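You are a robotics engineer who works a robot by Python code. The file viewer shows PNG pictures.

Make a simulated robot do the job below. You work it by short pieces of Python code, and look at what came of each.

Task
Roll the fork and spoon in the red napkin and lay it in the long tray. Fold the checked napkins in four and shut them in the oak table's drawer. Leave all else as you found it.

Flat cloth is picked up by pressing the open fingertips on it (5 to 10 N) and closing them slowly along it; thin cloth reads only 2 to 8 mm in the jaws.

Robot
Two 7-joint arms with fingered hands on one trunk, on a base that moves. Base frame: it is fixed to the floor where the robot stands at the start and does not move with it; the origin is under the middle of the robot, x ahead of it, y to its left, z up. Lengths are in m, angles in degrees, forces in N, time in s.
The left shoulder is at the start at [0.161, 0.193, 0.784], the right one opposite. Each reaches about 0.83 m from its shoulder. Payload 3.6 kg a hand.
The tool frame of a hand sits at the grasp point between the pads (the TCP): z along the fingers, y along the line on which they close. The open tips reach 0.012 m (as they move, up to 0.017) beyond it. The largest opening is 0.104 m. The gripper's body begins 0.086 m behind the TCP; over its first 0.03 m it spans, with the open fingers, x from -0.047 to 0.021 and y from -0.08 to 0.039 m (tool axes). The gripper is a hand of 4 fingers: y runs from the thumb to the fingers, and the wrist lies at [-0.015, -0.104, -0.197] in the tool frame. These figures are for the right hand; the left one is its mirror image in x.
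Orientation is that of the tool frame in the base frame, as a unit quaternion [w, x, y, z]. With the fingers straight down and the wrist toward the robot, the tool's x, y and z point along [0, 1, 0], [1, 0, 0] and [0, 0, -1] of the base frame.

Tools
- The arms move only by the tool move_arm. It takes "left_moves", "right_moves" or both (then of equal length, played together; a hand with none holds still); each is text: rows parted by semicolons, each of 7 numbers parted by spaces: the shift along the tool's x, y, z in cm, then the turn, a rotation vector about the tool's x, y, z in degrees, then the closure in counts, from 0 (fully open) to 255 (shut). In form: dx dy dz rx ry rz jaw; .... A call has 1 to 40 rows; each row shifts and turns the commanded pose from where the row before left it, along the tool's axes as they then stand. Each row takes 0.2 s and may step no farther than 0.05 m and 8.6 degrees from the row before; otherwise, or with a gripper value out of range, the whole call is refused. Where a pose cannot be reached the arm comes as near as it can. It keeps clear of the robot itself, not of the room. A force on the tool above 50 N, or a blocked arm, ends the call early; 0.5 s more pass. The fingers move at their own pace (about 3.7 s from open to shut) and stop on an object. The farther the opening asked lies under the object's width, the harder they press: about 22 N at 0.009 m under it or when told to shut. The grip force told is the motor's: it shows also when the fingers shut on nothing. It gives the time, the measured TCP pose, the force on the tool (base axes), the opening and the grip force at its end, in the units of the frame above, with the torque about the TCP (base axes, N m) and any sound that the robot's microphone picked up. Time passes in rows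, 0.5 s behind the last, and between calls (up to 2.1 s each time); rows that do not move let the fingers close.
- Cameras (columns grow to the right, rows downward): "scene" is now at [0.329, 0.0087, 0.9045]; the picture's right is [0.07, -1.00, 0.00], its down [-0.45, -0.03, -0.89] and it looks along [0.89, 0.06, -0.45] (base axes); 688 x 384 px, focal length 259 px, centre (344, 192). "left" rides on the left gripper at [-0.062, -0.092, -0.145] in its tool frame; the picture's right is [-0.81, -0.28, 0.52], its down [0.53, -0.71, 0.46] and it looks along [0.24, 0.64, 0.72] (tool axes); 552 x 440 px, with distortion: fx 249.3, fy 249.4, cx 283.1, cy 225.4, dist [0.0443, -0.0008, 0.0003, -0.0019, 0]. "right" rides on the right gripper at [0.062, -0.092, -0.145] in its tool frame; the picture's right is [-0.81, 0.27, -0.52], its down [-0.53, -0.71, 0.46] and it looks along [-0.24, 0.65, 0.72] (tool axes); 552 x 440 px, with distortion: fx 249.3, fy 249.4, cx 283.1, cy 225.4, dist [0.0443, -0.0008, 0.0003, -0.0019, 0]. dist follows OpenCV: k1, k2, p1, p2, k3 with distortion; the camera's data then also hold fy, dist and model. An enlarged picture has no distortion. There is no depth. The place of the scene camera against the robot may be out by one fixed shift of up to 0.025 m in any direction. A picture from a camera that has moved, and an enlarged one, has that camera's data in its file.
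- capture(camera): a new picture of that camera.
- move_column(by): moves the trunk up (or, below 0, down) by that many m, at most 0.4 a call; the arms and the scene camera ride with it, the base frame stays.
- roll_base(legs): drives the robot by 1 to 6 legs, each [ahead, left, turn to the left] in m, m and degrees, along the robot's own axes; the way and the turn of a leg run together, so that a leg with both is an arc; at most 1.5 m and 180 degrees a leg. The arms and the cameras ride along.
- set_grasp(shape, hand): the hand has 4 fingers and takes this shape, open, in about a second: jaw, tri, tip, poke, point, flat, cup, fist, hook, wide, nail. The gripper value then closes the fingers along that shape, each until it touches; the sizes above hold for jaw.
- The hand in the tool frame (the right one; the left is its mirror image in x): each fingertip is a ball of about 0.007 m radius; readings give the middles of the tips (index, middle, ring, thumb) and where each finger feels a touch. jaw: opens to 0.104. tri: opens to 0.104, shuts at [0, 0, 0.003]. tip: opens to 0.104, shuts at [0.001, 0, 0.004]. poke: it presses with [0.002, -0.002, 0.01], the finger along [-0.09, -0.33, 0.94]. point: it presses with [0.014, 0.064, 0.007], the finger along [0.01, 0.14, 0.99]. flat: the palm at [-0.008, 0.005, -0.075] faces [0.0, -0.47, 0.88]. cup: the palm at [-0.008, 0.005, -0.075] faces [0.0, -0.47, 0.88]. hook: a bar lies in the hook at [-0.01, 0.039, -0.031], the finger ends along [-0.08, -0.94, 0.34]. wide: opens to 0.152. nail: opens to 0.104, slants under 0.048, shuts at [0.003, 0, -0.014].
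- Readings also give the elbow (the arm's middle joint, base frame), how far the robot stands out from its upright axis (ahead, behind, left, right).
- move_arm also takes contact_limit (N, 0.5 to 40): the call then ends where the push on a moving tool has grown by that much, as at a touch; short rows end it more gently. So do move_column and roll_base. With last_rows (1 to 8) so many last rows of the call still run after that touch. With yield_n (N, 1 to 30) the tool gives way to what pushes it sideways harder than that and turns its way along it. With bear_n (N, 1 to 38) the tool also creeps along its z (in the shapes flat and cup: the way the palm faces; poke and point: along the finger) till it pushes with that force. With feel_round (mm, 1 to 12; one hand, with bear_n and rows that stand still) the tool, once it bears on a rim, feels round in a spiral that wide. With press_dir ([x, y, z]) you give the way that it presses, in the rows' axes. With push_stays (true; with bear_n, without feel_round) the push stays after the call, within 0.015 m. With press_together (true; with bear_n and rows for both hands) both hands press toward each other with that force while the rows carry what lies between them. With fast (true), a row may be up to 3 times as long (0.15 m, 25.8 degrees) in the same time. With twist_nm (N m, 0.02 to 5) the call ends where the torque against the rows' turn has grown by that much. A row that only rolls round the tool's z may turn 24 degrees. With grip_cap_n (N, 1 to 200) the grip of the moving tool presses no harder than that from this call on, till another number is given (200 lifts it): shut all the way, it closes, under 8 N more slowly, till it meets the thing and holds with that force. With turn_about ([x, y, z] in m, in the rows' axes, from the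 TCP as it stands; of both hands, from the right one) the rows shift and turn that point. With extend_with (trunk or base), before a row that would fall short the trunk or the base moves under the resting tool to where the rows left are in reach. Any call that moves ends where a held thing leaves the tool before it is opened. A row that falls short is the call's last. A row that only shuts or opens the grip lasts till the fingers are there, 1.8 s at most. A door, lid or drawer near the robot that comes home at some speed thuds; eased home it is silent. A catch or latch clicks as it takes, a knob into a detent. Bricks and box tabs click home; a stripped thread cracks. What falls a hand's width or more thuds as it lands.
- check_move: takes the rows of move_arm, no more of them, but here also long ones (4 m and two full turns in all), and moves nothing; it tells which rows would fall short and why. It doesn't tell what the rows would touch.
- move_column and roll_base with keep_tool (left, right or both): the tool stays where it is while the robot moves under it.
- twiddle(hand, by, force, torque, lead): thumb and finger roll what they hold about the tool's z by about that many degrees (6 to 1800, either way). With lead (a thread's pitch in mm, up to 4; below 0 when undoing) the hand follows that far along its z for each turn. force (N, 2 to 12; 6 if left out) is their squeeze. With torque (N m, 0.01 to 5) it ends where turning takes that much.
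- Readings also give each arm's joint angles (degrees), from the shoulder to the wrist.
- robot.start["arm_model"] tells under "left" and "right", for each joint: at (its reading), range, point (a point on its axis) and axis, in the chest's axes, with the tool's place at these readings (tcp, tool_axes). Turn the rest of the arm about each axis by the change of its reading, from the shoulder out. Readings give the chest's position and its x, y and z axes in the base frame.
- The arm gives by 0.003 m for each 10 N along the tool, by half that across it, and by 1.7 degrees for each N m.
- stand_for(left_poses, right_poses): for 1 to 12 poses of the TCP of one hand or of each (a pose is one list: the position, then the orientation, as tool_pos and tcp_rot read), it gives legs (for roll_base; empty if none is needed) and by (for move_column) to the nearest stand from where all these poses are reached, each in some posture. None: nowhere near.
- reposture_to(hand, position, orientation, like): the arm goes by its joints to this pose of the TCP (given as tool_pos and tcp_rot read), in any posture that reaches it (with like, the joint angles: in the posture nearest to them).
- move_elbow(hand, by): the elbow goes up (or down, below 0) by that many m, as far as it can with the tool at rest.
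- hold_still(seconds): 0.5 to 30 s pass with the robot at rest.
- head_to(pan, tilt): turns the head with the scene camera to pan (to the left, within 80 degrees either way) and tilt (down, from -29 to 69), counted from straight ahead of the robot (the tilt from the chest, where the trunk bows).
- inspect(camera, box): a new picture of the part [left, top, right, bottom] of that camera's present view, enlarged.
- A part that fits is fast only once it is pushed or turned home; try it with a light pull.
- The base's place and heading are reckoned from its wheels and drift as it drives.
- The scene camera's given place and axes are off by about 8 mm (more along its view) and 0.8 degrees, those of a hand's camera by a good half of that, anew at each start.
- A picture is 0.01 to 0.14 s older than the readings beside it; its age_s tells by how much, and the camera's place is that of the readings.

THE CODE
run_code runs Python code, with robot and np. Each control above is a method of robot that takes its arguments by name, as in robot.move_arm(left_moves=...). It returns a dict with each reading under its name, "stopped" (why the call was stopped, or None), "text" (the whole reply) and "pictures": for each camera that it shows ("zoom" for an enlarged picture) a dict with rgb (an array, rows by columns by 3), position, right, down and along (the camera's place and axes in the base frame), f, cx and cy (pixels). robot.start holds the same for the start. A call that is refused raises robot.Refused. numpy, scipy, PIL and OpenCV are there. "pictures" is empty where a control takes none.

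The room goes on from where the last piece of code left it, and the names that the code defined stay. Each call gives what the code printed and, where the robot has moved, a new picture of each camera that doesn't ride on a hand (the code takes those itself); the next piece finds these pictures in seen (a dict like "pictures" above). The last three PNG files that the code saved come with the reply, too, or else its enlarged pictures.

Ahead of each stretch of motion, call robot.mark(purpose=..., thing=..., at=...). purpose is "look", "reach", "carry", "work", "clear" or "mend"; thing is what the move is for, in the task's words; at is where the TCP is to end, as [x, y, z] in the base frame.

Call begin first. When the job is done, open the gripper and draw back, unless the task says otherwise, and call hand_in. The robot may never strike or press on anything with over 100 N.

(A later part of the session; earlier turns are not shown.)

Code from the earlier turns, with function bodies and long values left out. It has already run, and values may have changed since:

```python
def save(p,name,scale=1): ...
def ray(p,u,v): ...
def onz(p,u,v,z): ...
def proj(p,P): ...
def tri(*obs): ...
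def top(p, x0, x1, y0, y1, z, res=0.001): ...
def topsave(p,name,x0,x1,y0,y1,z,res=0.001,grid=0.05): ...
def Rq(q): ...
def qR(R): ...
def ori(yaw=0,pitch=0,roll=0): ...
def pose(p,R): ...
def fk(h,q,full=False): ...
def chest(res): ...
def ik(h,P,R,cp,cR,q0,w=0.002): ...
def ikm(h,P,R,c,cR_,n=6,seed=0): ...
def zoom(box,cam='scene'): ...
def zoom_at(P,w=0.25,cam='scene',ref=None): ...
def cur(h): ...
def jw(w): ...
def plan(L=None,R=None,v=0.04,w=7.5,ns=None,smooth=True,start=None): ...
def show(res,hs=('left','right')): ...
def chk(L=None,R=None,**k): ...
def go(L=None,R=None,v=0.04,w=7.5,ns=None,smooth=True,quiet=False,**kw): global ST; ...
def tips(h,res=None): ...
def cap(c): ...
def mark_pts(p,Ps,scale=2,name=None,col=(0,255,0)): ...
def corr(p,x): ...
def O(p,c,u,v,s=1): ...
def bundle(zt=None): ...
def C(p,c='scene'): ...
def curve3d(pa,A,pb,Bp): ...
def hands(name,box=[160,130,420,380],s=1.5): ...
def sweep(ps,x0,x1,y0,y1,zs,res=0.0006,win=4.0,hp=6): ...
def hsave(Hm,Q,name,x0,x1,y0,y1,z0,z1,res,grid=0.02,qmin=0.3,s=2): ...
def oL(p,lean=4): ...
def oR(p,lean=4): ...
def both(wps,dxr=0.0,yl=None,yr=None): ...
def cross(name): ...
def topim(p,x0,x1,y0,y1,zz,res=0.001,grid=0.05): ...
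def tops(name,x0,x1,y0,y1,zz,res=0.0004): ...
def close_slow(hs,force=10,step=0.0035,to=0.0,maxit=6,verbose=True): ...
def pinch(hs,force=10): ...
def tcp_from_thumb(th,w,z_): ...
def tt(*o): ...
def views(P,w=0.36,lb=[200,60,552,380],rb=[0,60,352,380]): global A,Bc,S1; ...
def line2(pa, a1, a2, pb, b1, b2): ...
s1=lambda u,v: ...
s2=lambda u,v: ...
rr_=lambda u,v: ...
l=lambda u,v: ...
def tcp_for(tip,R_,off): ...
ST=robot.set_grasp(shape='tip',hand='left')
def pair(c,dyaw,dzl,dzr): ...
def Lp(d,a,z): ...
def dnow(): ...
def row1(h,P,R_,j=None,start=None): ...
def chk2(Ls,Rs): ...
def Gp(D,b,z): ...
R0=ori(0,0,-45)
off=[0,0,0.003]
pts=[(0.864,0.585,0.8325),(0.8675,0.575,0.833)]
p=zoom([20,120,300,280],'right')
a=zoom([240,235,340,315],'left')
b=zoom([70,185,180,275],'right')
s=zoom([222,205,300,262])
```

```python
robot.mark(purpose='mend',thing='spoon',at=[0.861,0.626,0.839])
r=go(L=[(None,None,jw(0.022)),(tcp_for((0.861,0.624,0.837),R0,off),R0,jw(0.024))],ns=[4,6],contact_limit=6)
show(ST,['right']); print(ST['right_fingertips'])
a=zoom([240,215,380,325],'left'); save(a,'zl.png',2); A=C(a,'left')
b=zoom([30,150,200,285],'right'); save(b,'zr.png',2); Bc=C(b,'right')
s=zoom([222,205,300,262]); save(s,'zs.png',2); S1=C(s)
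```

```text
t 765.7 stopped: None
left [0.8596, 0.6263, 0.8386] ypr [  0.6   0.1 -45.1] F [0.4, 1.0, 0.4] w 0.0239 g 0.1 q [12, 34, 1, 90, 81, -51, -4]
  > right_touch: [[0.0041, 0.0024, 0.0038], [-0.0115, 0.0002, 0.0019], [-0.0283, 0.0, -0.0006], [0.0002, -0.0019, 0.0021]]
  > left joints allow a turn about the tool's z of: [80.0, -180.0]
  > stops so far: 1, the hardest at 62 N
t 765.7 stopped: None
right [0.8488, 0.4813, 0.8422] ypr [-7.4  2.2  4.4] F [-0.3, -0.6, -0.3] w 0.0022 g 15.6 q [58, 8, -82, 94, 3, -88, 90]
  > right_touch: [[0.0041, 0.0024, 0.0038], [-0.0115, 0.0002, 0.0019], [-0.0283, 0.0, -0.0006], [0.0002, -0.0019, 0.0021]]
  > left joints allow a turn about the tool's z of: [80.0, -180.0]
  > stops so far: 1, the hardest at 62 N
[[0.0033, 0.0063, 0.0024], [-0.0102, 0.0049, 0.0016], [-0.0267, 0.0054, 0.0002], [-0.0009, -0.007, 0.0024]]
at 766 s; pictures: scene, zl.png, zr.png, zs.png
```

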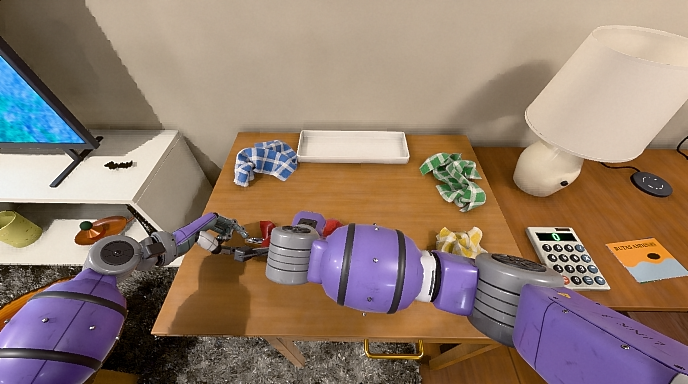

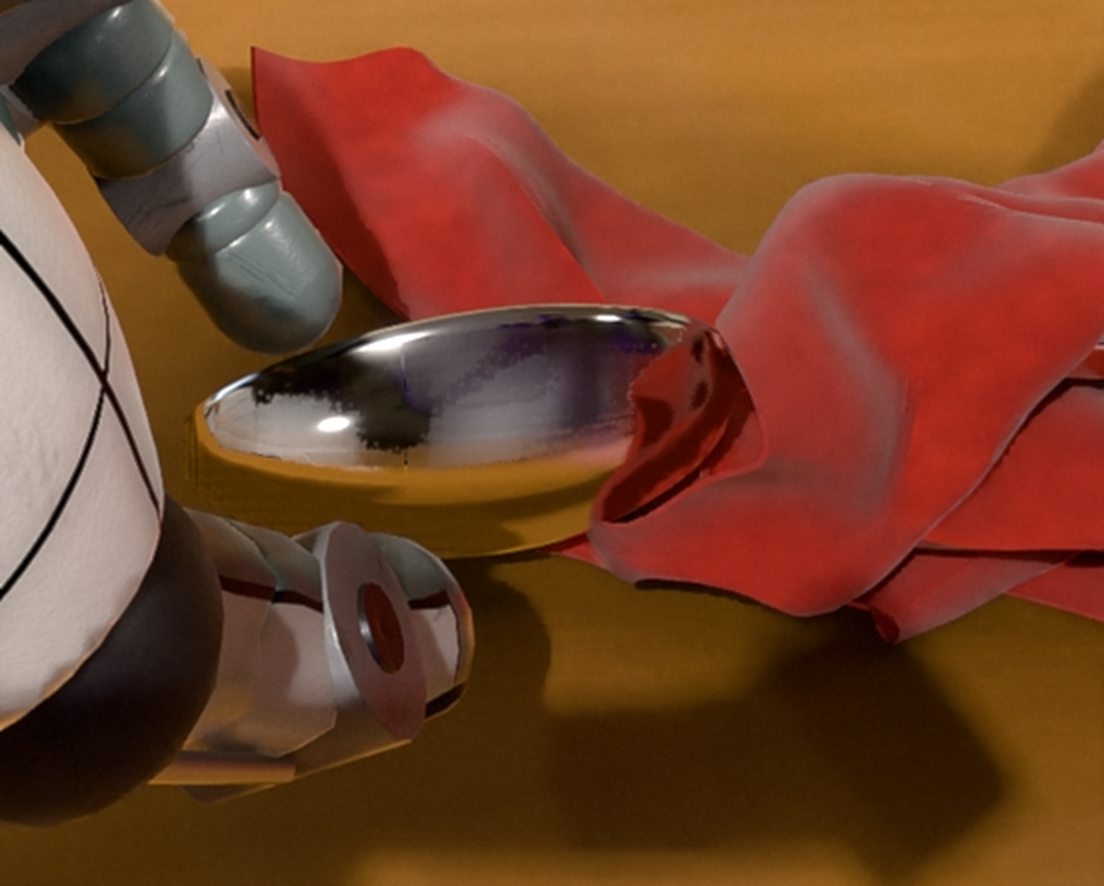

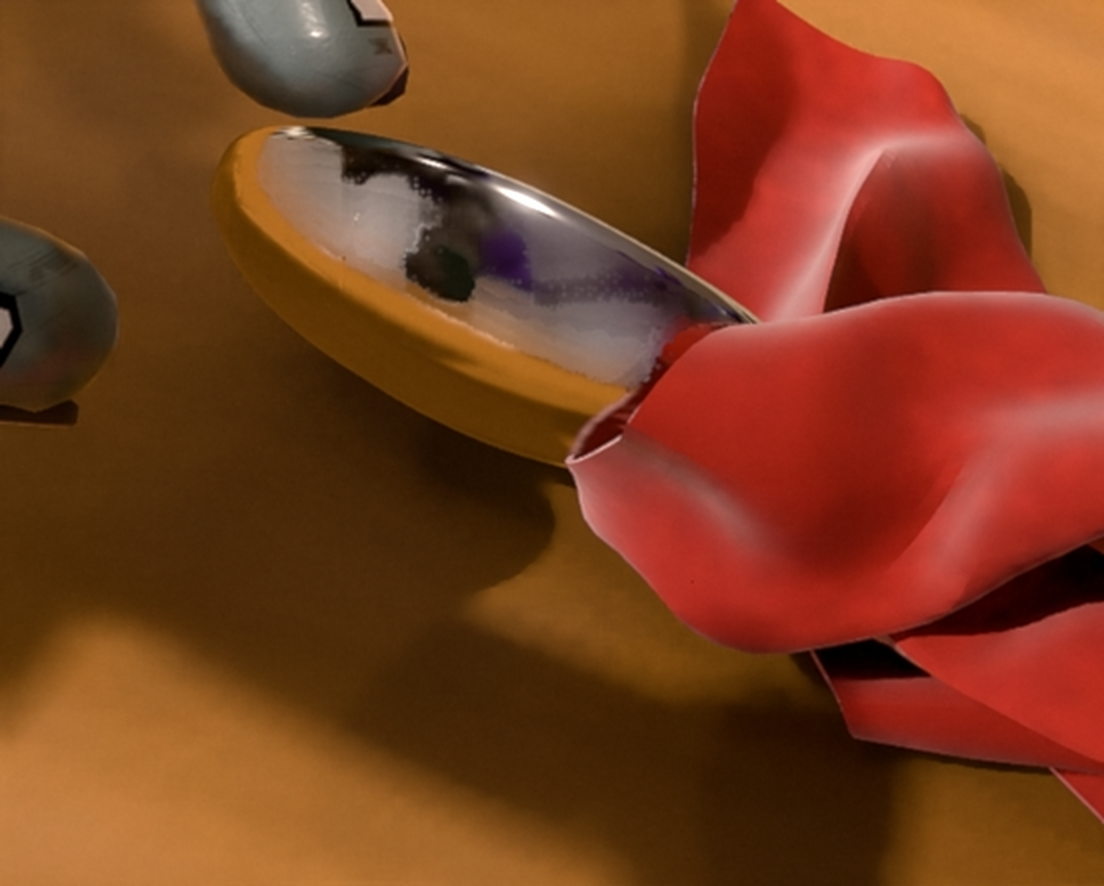

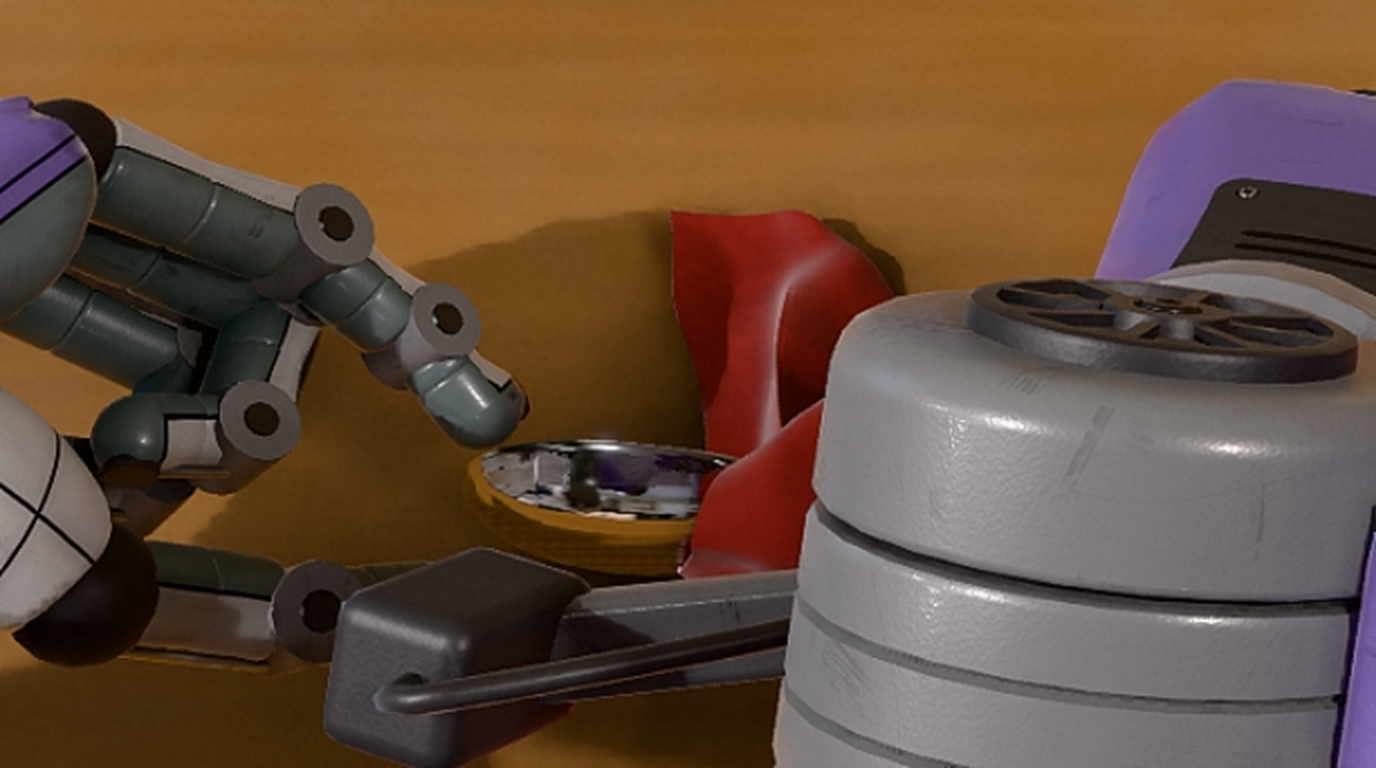

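```python
print('tip',tt((A,187/2,440/2),(Bc,213/2,190/2)))
print('V',tt((A,603/2,522/2),(Bc,583/2,456/2)))
print('hem apex',tt((A,590/2,535/2),(Bc,568/2,462/2)))
a=zoom([300,250,355,300],'left'); save(a,'zl.png',2)
b=zoom([95,200,150,245],'right'); save(b,'zr.png',2)
```

```text
tip ([0.8723, 0.6299, 0.8171], [0.0004, 0.0004])
V ([0.858, 0.5879, 0.8164], [0.0005, 0.0005])
hem apex ([0.8576, 0.5891, 0.8149], [0.0005, 0.0005])
at 766 s; pictures: zl.png, zr.png
```

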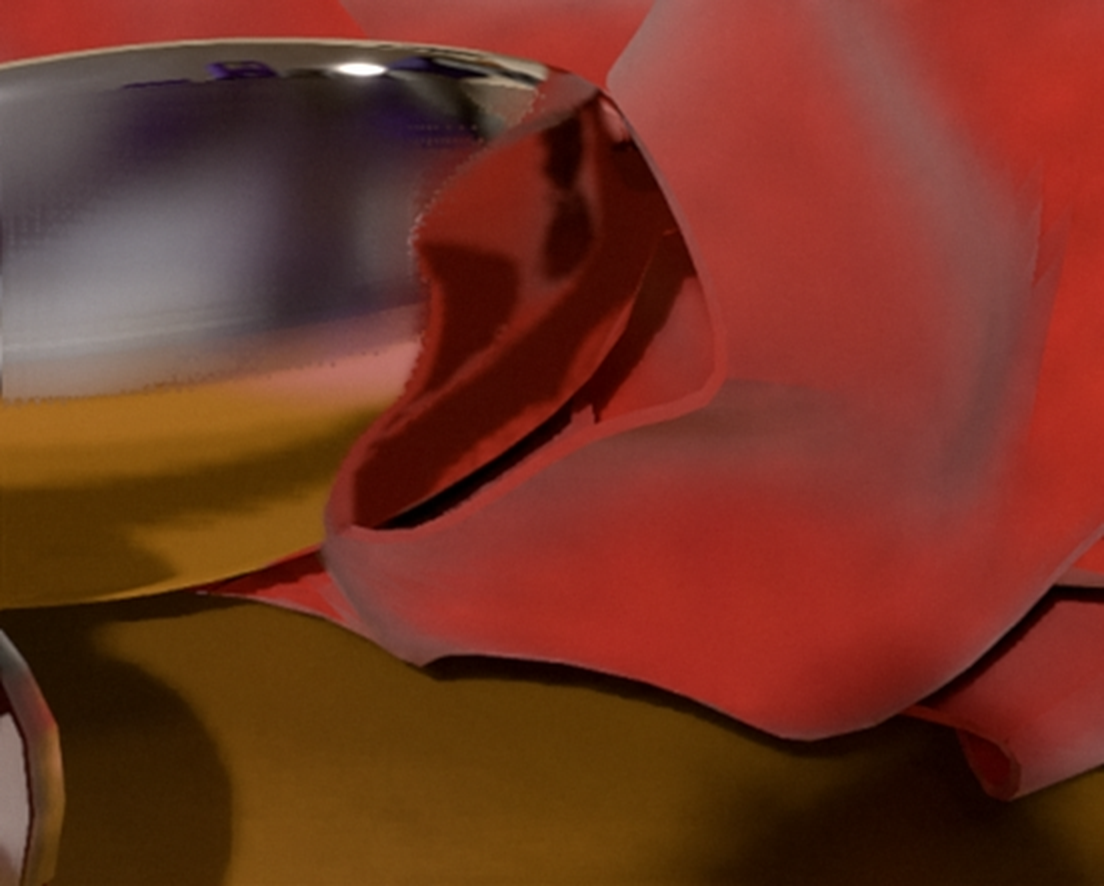

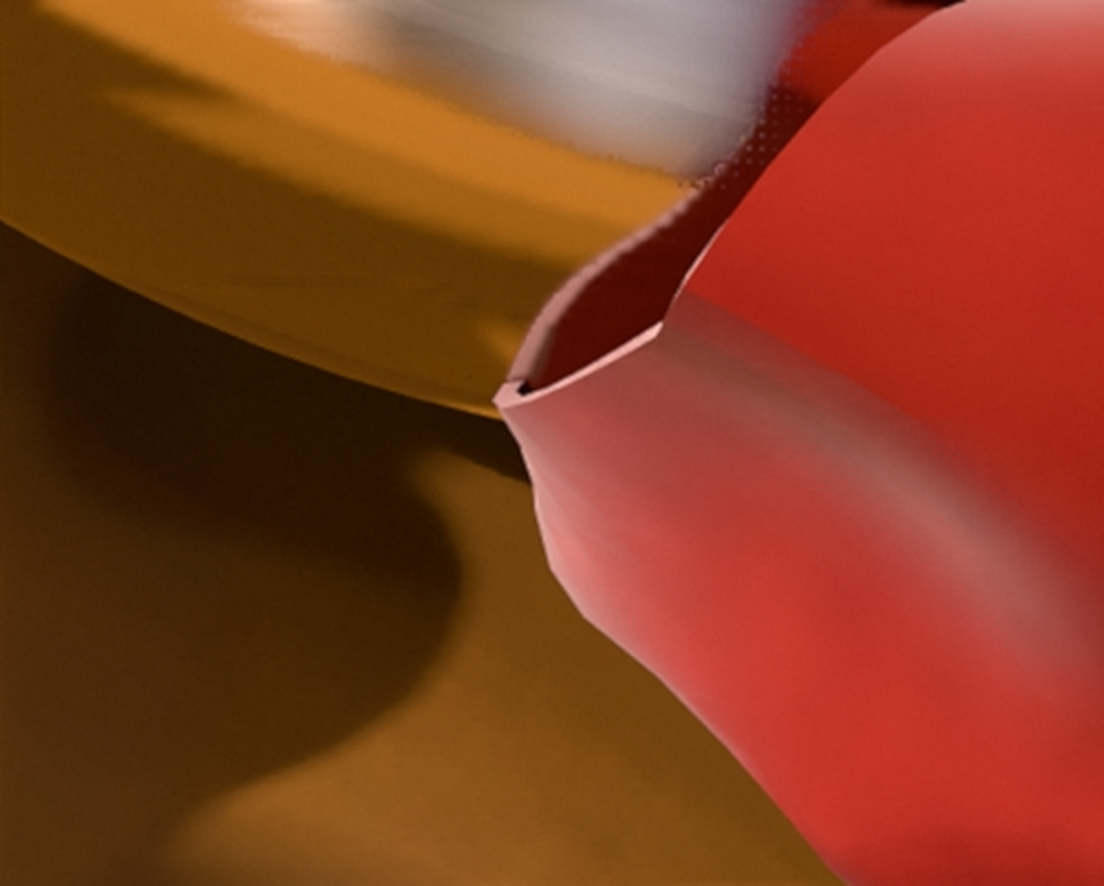

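```python
Rp=ori(-20,0,-40)
IDX=np.array([0.866,0.5887,0.8182])
Pp=tcp_for(IDX,Rp,[0,0.006,0.0045]); print(Pp)
robot.mark(purpose='mend',thing='red napkin',at=Pp.round(3).tolist())
mid=(cur('left')[0]+Pp)/2+np.array([0.002,0.004,0])
r=go(L=[(mid,ori(-10,0,-43),jw(0.024)),(Pp,Rp,jw(0.016))],ns=[3,4],contact_limit=5)
print(tips('left'))
a=zoom([240,215,380,325],'left'); save(a,'zl.png',2); A=C(a,'left')
b=zoom([30,150,200,285],'right'); save(b,'zr.png',2); Bc=C(b,'right')
```

```text
[0.8614 0.5935 0.8216]
t 767.7 stopped: None
left [0.8612, 0.5926, 0.822] ypr [-20.    0.1 -39.9] F [-0.6, 1.1, 0.4] w 0.0182 g 0.1 q [24, 33, -9, 80, 84, -62, -20]
  > left_touch: [-, -, -, [0.0023, -0.0081, 0.0009]]
  > right_touch: [[0.0082, 0.0004, 0.0019], [-0.0097, -0.0012, 0.0019], [-0.0282, 0.0004, -0.001], [-0.0012, -0.0022, 0.0023]]
  > left joints allow a turn about the tool's z of: [50.0, -160.0]
  > stops so far: 1, the hardest at 62 N
[[0.8724 0.5863 0.8196]
 [0.8705 0.6305 0.8539]
 [0.873  0.6471 0.8497]
 [0.8475 0.5958 0.8207]]
at 768 s; pictures: scene, zl.png, zr.png
```

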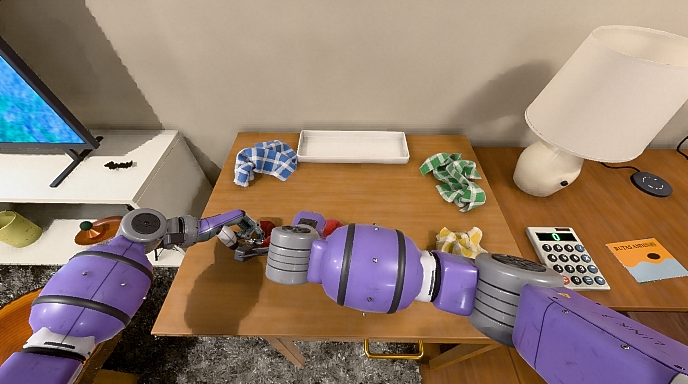

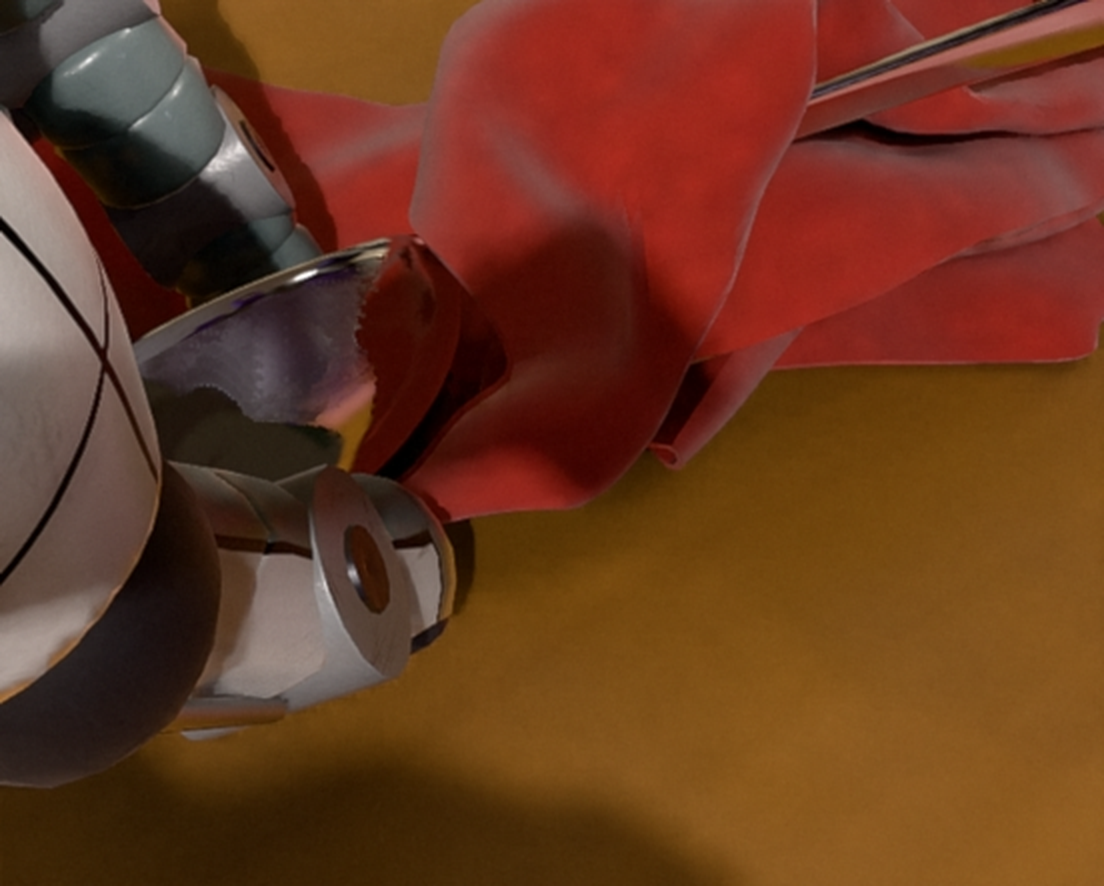

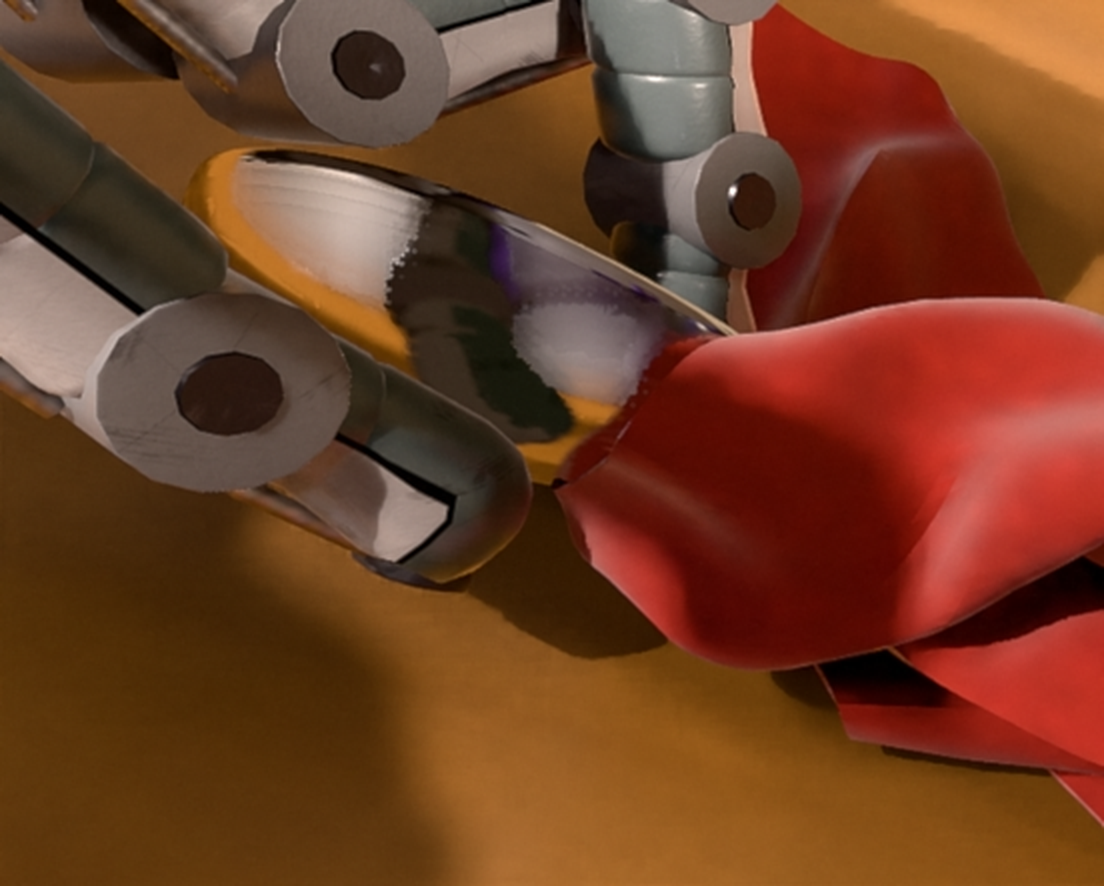

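```python
V=onz(Bc,562/2,480/2,0.8164); print(V)
IDX=np.array(V)+np.array([0.0078,0.0007,0.0015])
Pp=tcp_for(IDX,Rp,[0,0.006,0.0045]); Pp[0]=min(Pp[0],0.858); print(Pp)
r=go(L=[(Pp,Rp,jw(0.006)),(None,None,255),(None,None,255)],ns=[4,1,6],smooth=False,grip_cap_n=200)
print(tips('left')); show(ST,['right'])
a=zoom([240,215,380,325],'left'); save(a,'zl.png',2); A=C(a,'left')
b=zoom([30,150,200,285],'right'); save(b,'zr.png',2); Bc=C(b,'right')
```

```text
[0.8555 0.5879 0.8164]
[0.858  0.5933 0.8213]
t 770.0 stopped: None
left [0.8587, 0.5937, 0.8214] ypr [-19.8  -0.  -39.9] F [0.5, 1.9, 0.3] w 0.0111 g 22.2 q [24, 34, -8, 80, 84, -62, -20]
  > left_mean force: [0.35, 1.73, 0.25]
  > left_touch: [[-0.0027, 0.003, 0.0034], -, -, [0.0006, -0.0031, 0.0006]]
  > right_mean force: [-0.5, -1.5, -0.35]
  > right_touch: [[0.0082, 0.0022, 0.0029], [-0.0105, 0.0001, 0.0019], [-0.0279, 0.0004, -0.0012], [-0.0009, -0.0021, 0.0014]]
  > left joints allow a turn about the tool's z of: [50.0, -170.0]
  > stops so far: 1, the hardest at 62 N
[[0.8642 0.5888 0.8206]
 [0.8723 0.6353 0.8613]
 [0.8749 0.6529 0.8552]
 [0.8501 0.5946 0.8224]]
t 770.0 stopped: None
right [0.8488, 0.4811, 0.8423] ypr [-7.5  2.1  4.4] F [-0.6, -1.7, -0.3] w 0.0022 g 15.9 q [58, 8, -82, 94, 3, -88, 90]
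  > left_mean force: [0.35, 1.73, 0.25]
  > left_touch: [[-0.0027, 0.003, 0.0034], -, -, [0.0006, -0.0031, 0.0006]]
  > right_mean force: [-0.5, -1.5, -0.35]
  > right_touch: [[0.0082, 0.0022, 0.0029], [-0.0105, 0.0001, 0.0019], [-0.0279, 0.0004, -0.0012], [-0.0009, -0.0021, 0.0014]]
  > left joints allow a turn about the tool's z of: [50.0, -170.0]
  > stops so far: 1, the hardest at 62 N
at 770 s; pictures: scene, zl.png, zr.png
```

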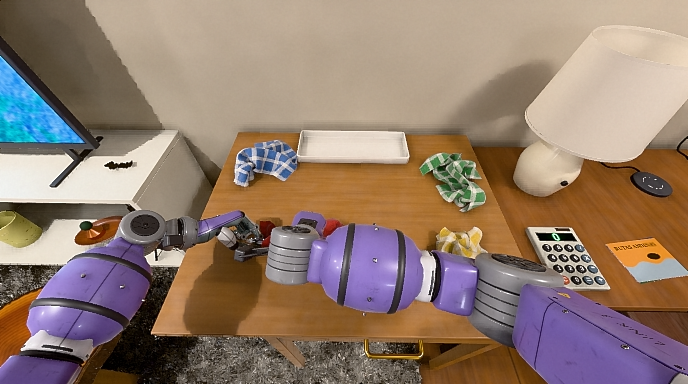

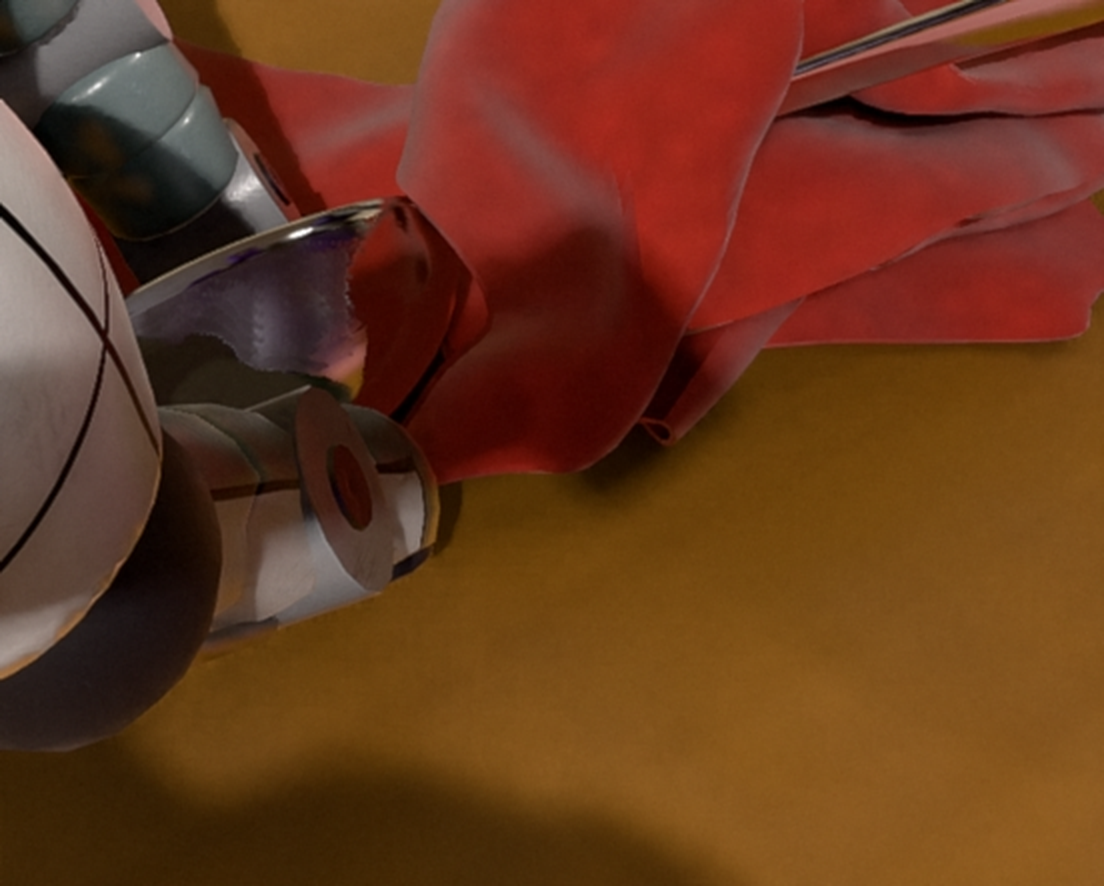

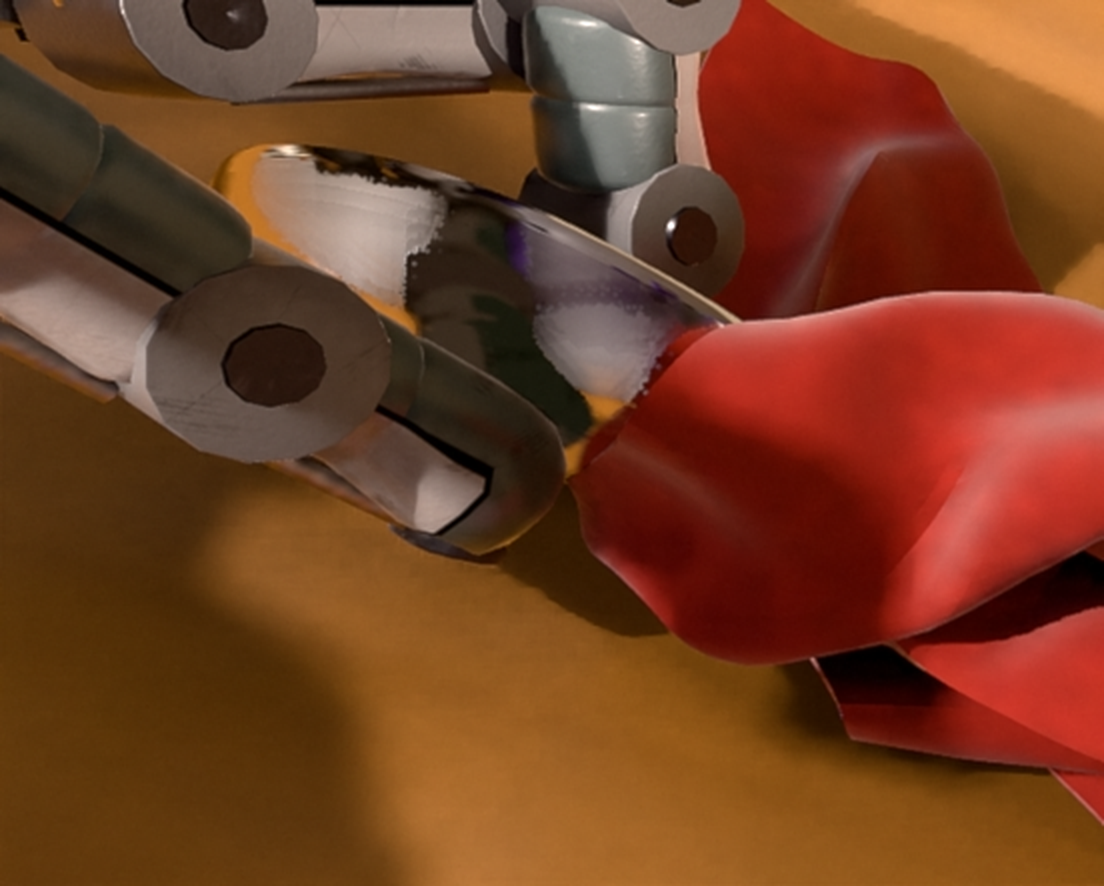

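```python
b=zoom([95,200,150,245],'right'); save(b,'zr.png',2)
a=zoom([262,240,312,285],'left'); save(a,'zl.png',2)
```

```text
at 770 s; pictures: zr.png, zl.png
```

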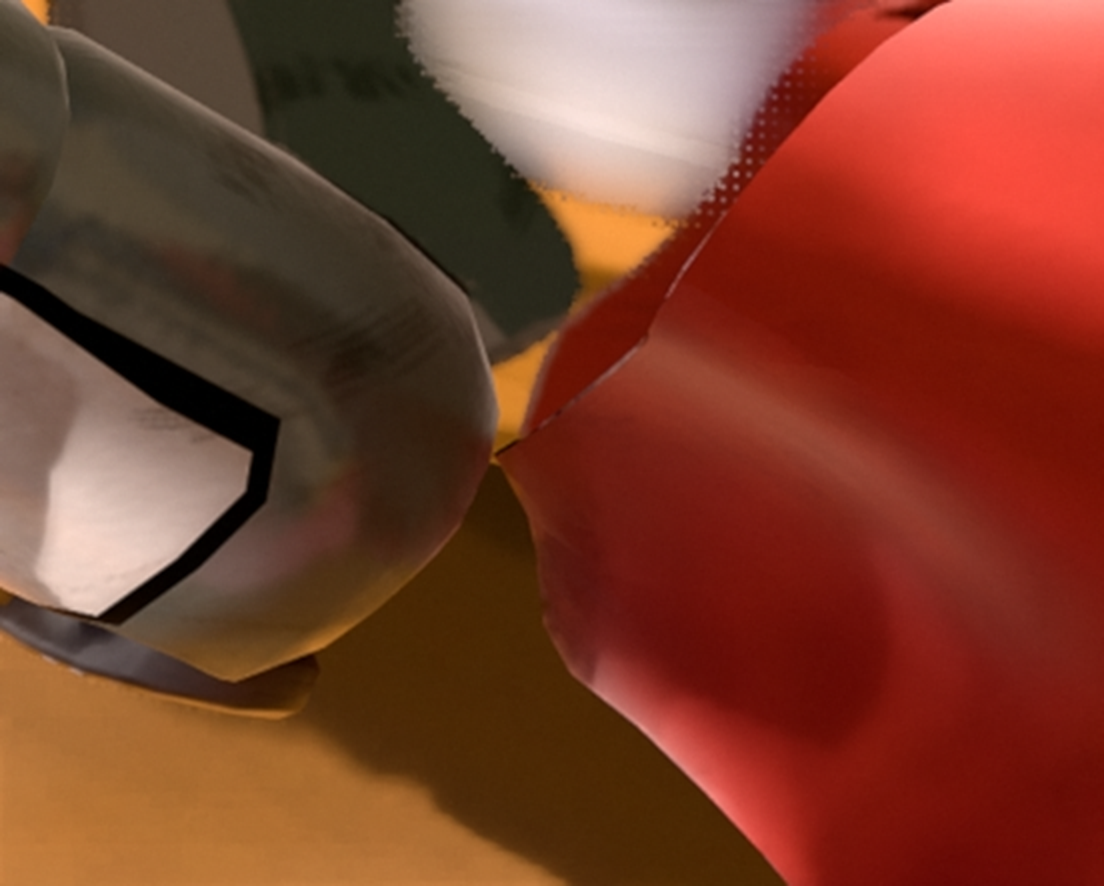

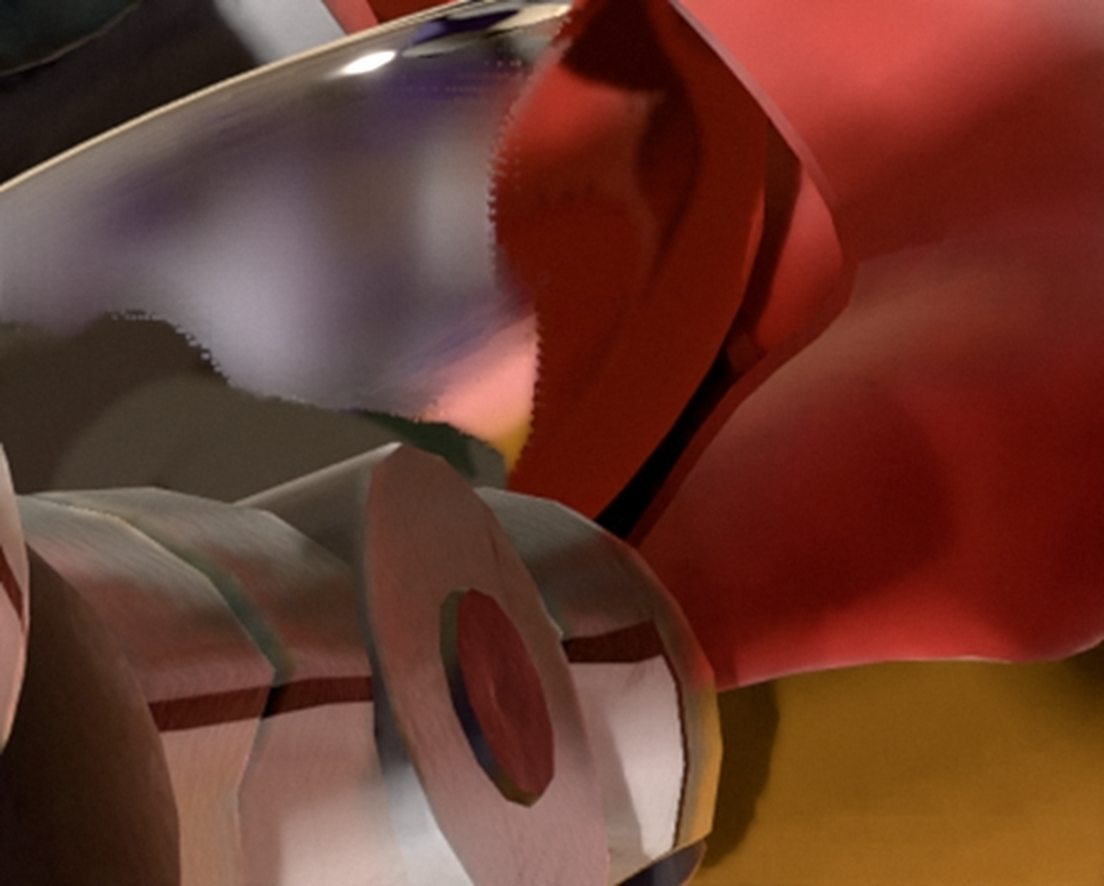

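```python
Rb=ori(-12,0,-35)
Pb=tcp_for((0.8585,0.608,0.8212),Rb,[0,-0.0005,0.003])
robot.mark(purpose='mend',thing='spoon',at=Pb.round(3).tolist())
r=go(L=[(None,None,jw(0.014)),(Pb,Rb,jw(0.014))],ns=[4,4],smooth=False,contact_limit=6)
a=zoom([262,230,372,320],'left'); save(a,'zl.png',2); A=C(a,'left')
b=zoom([60,170,170,260],'right'); save(b,'zr.png',2); Bc=C(b,'right')
print(tips('left'))
```

```text
t 772.0 stopped: None
left [0.8595, 0.6088, 0.8243] ypr [-12.2  -0.  -35.5] F [0.0, 0.5, 0.3] w 0.0155 g 0.1 q [18, 36, -6, 88, 77, -55, -10]
  > left_touch: [-, -, -, [0.0003, -0.0017, 0.0023]]
  > right_touch: [[0.0077, 0.0022, 0.0035], [-0.0099, -0.0004, 0.0016], [-0.0287, 0.001, -0.0002], [0.001, -0.0021, 0.0022]]
  > left joints allow a turn about the tool's z of: [80.0, -180.0]
  > stops so far: 1, the hardest at 62 N
[[0.8674 0.6043 0.8241]
 [0.8654 0.6499 0.8682]
 [0.8673 0.6657 0.862 ]
 [0.8507 0.6095 0.8247]]
at 772 s; pictures: scene, zl.png, zr.png
```

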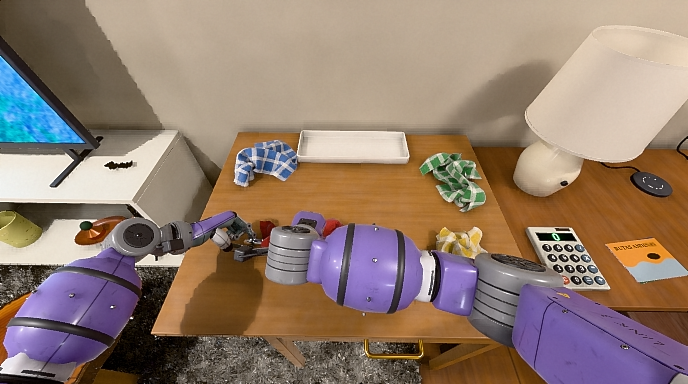

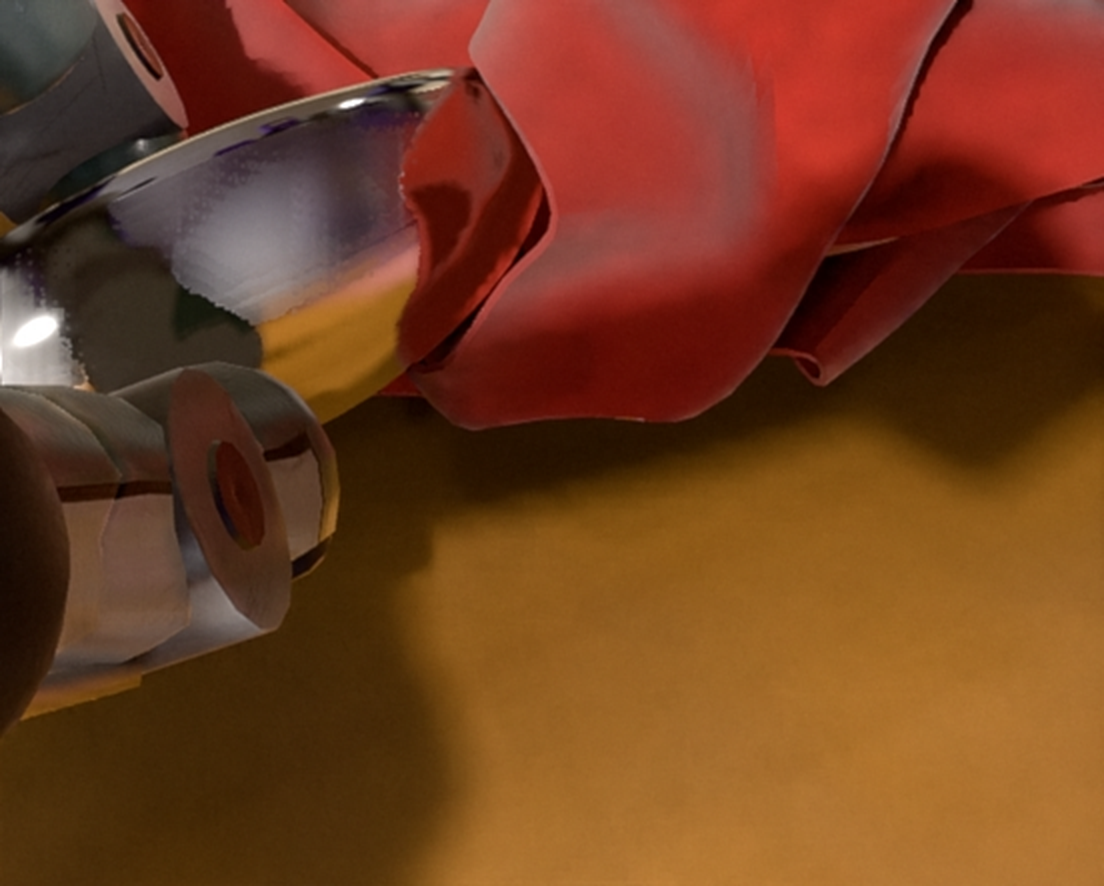

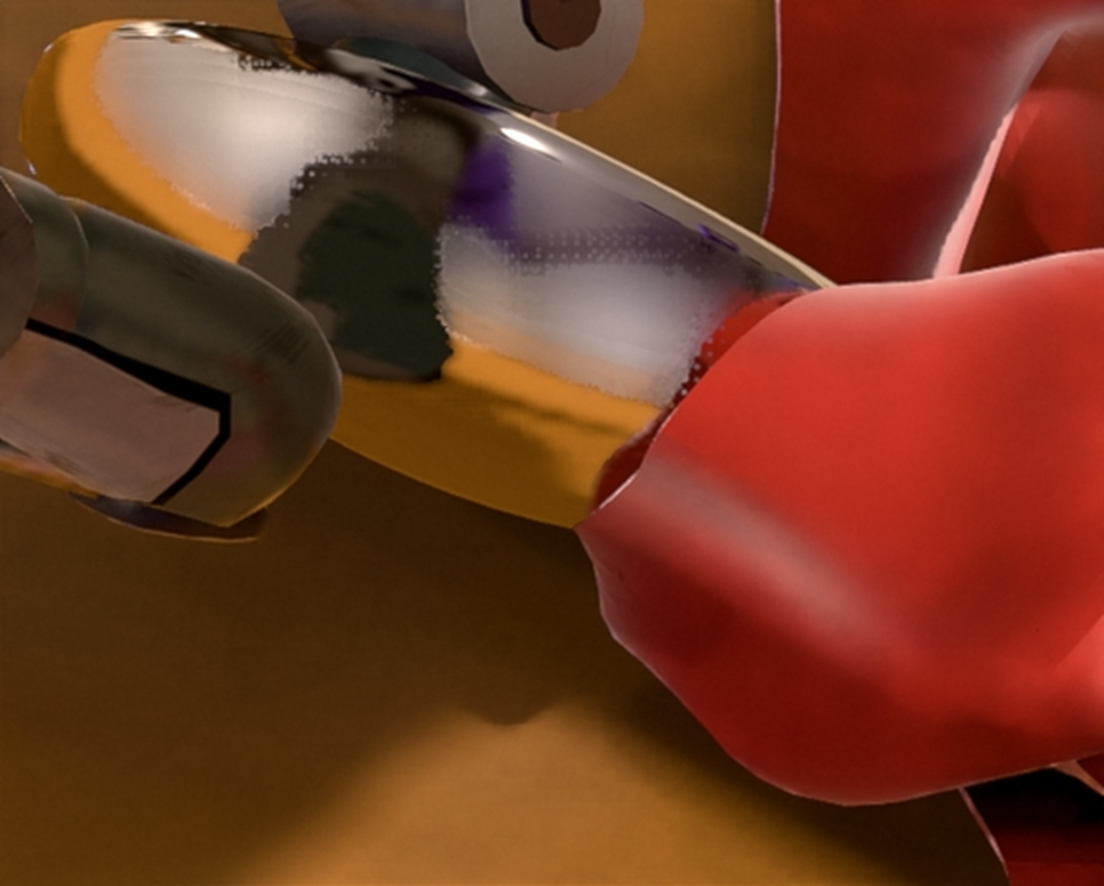

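```python
pL=cur('left')[0]+np.array([-0.001,0,-0.002])
r=go(L=[(pL,None,255),(None,None,255)],ns=[3,3],smooth=False,grip_cap_n=20)
pR=cur('right')[0]
robot.mark(purpose='mend',thing='red napkin',at=[0.87,0.39,0.90])
r=go(R=[(None,None,jw(0.03)),(pR+np.array([0,-0.005,0.03]),None,jw(0.04)),((0.865,0.385,0.905),ori(0,0,0),jw(0.062))],ns=[5,2,4],grip_cap_n=200)
show(ST,['left'])
views((0.87,0.48,0.81),0.42,lb=[230,150,552,360],rb=[0,110,352,340])
topsave(S1,'t.png',0.72,1.02,0.25,0.70,0.805,res=0.0005)
```

```text
t 774.1 stopped: None
left [0.8586, 0.609, 0.8226] ypr [-12.2   0.1 -35.5] F [-0.2, 0.2, 3.1] w 0.0092 g 20.1 q [18, 35, -6, 88, 77, -55, -11]
  > left_mean force: [-0.01, 0.56, 2.37]
  > left_touch: [[-0.002, 0.0028, 0.0023], -, -, [0.0, -0.002, 0.0016]]
  > right_mean force: [-0.39, -0.55, -0.47]
  > right_touch: [[0.0057, 0.0017, 0.0028], [-0.0096, -0.0009, 0.0027], [-0.0266, -0.0005, -0.0015], [0.0006, -0.0023, 0.002]]
  > left joints allow a turn about the tool's z of: [70.0, -180.0]
  > stops so far: 1, the hardest at 62 N
t 778.4 stopped: None
right [0.8652, 0.3853, 0.9052] ypr [ 0.  -0.2  0.2] F [-0.5, -0.6, -0.6] w 0.0608 g 0.0 q [64, 25, -76, 112, 17, -90, 77]
  > left_touch: [[-0.0015, 0.0023, 0.0022], -, -, [-0.0002, -0.0026, 0.0017]]
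  > right joints allow a turn about the tool's z of: [100.0, -230.0]
  > stops so far: 1, the hardest at 62 N
t 778.4 stopped: None
left [0.8586, 0.6093, 0.8217] ypr [-12.2   0.2 -35.4] F [0.2, 1.0, 0.8] w 0.0081 g 19.8 q [18, 35, -6, 88, 77, -55, -11]
  > left_touch: [[-0.0015, 0.0023, 0.0022], -, -, [-0.0002, -0.0026, 0.0017]]
  > right joints allow a turn about the tool's z of: [100.0, -230.0]
  > stops so far: 1, the hardest at 62 N
at 778 s; pictures: scene, h.png, z.png, t.png
```

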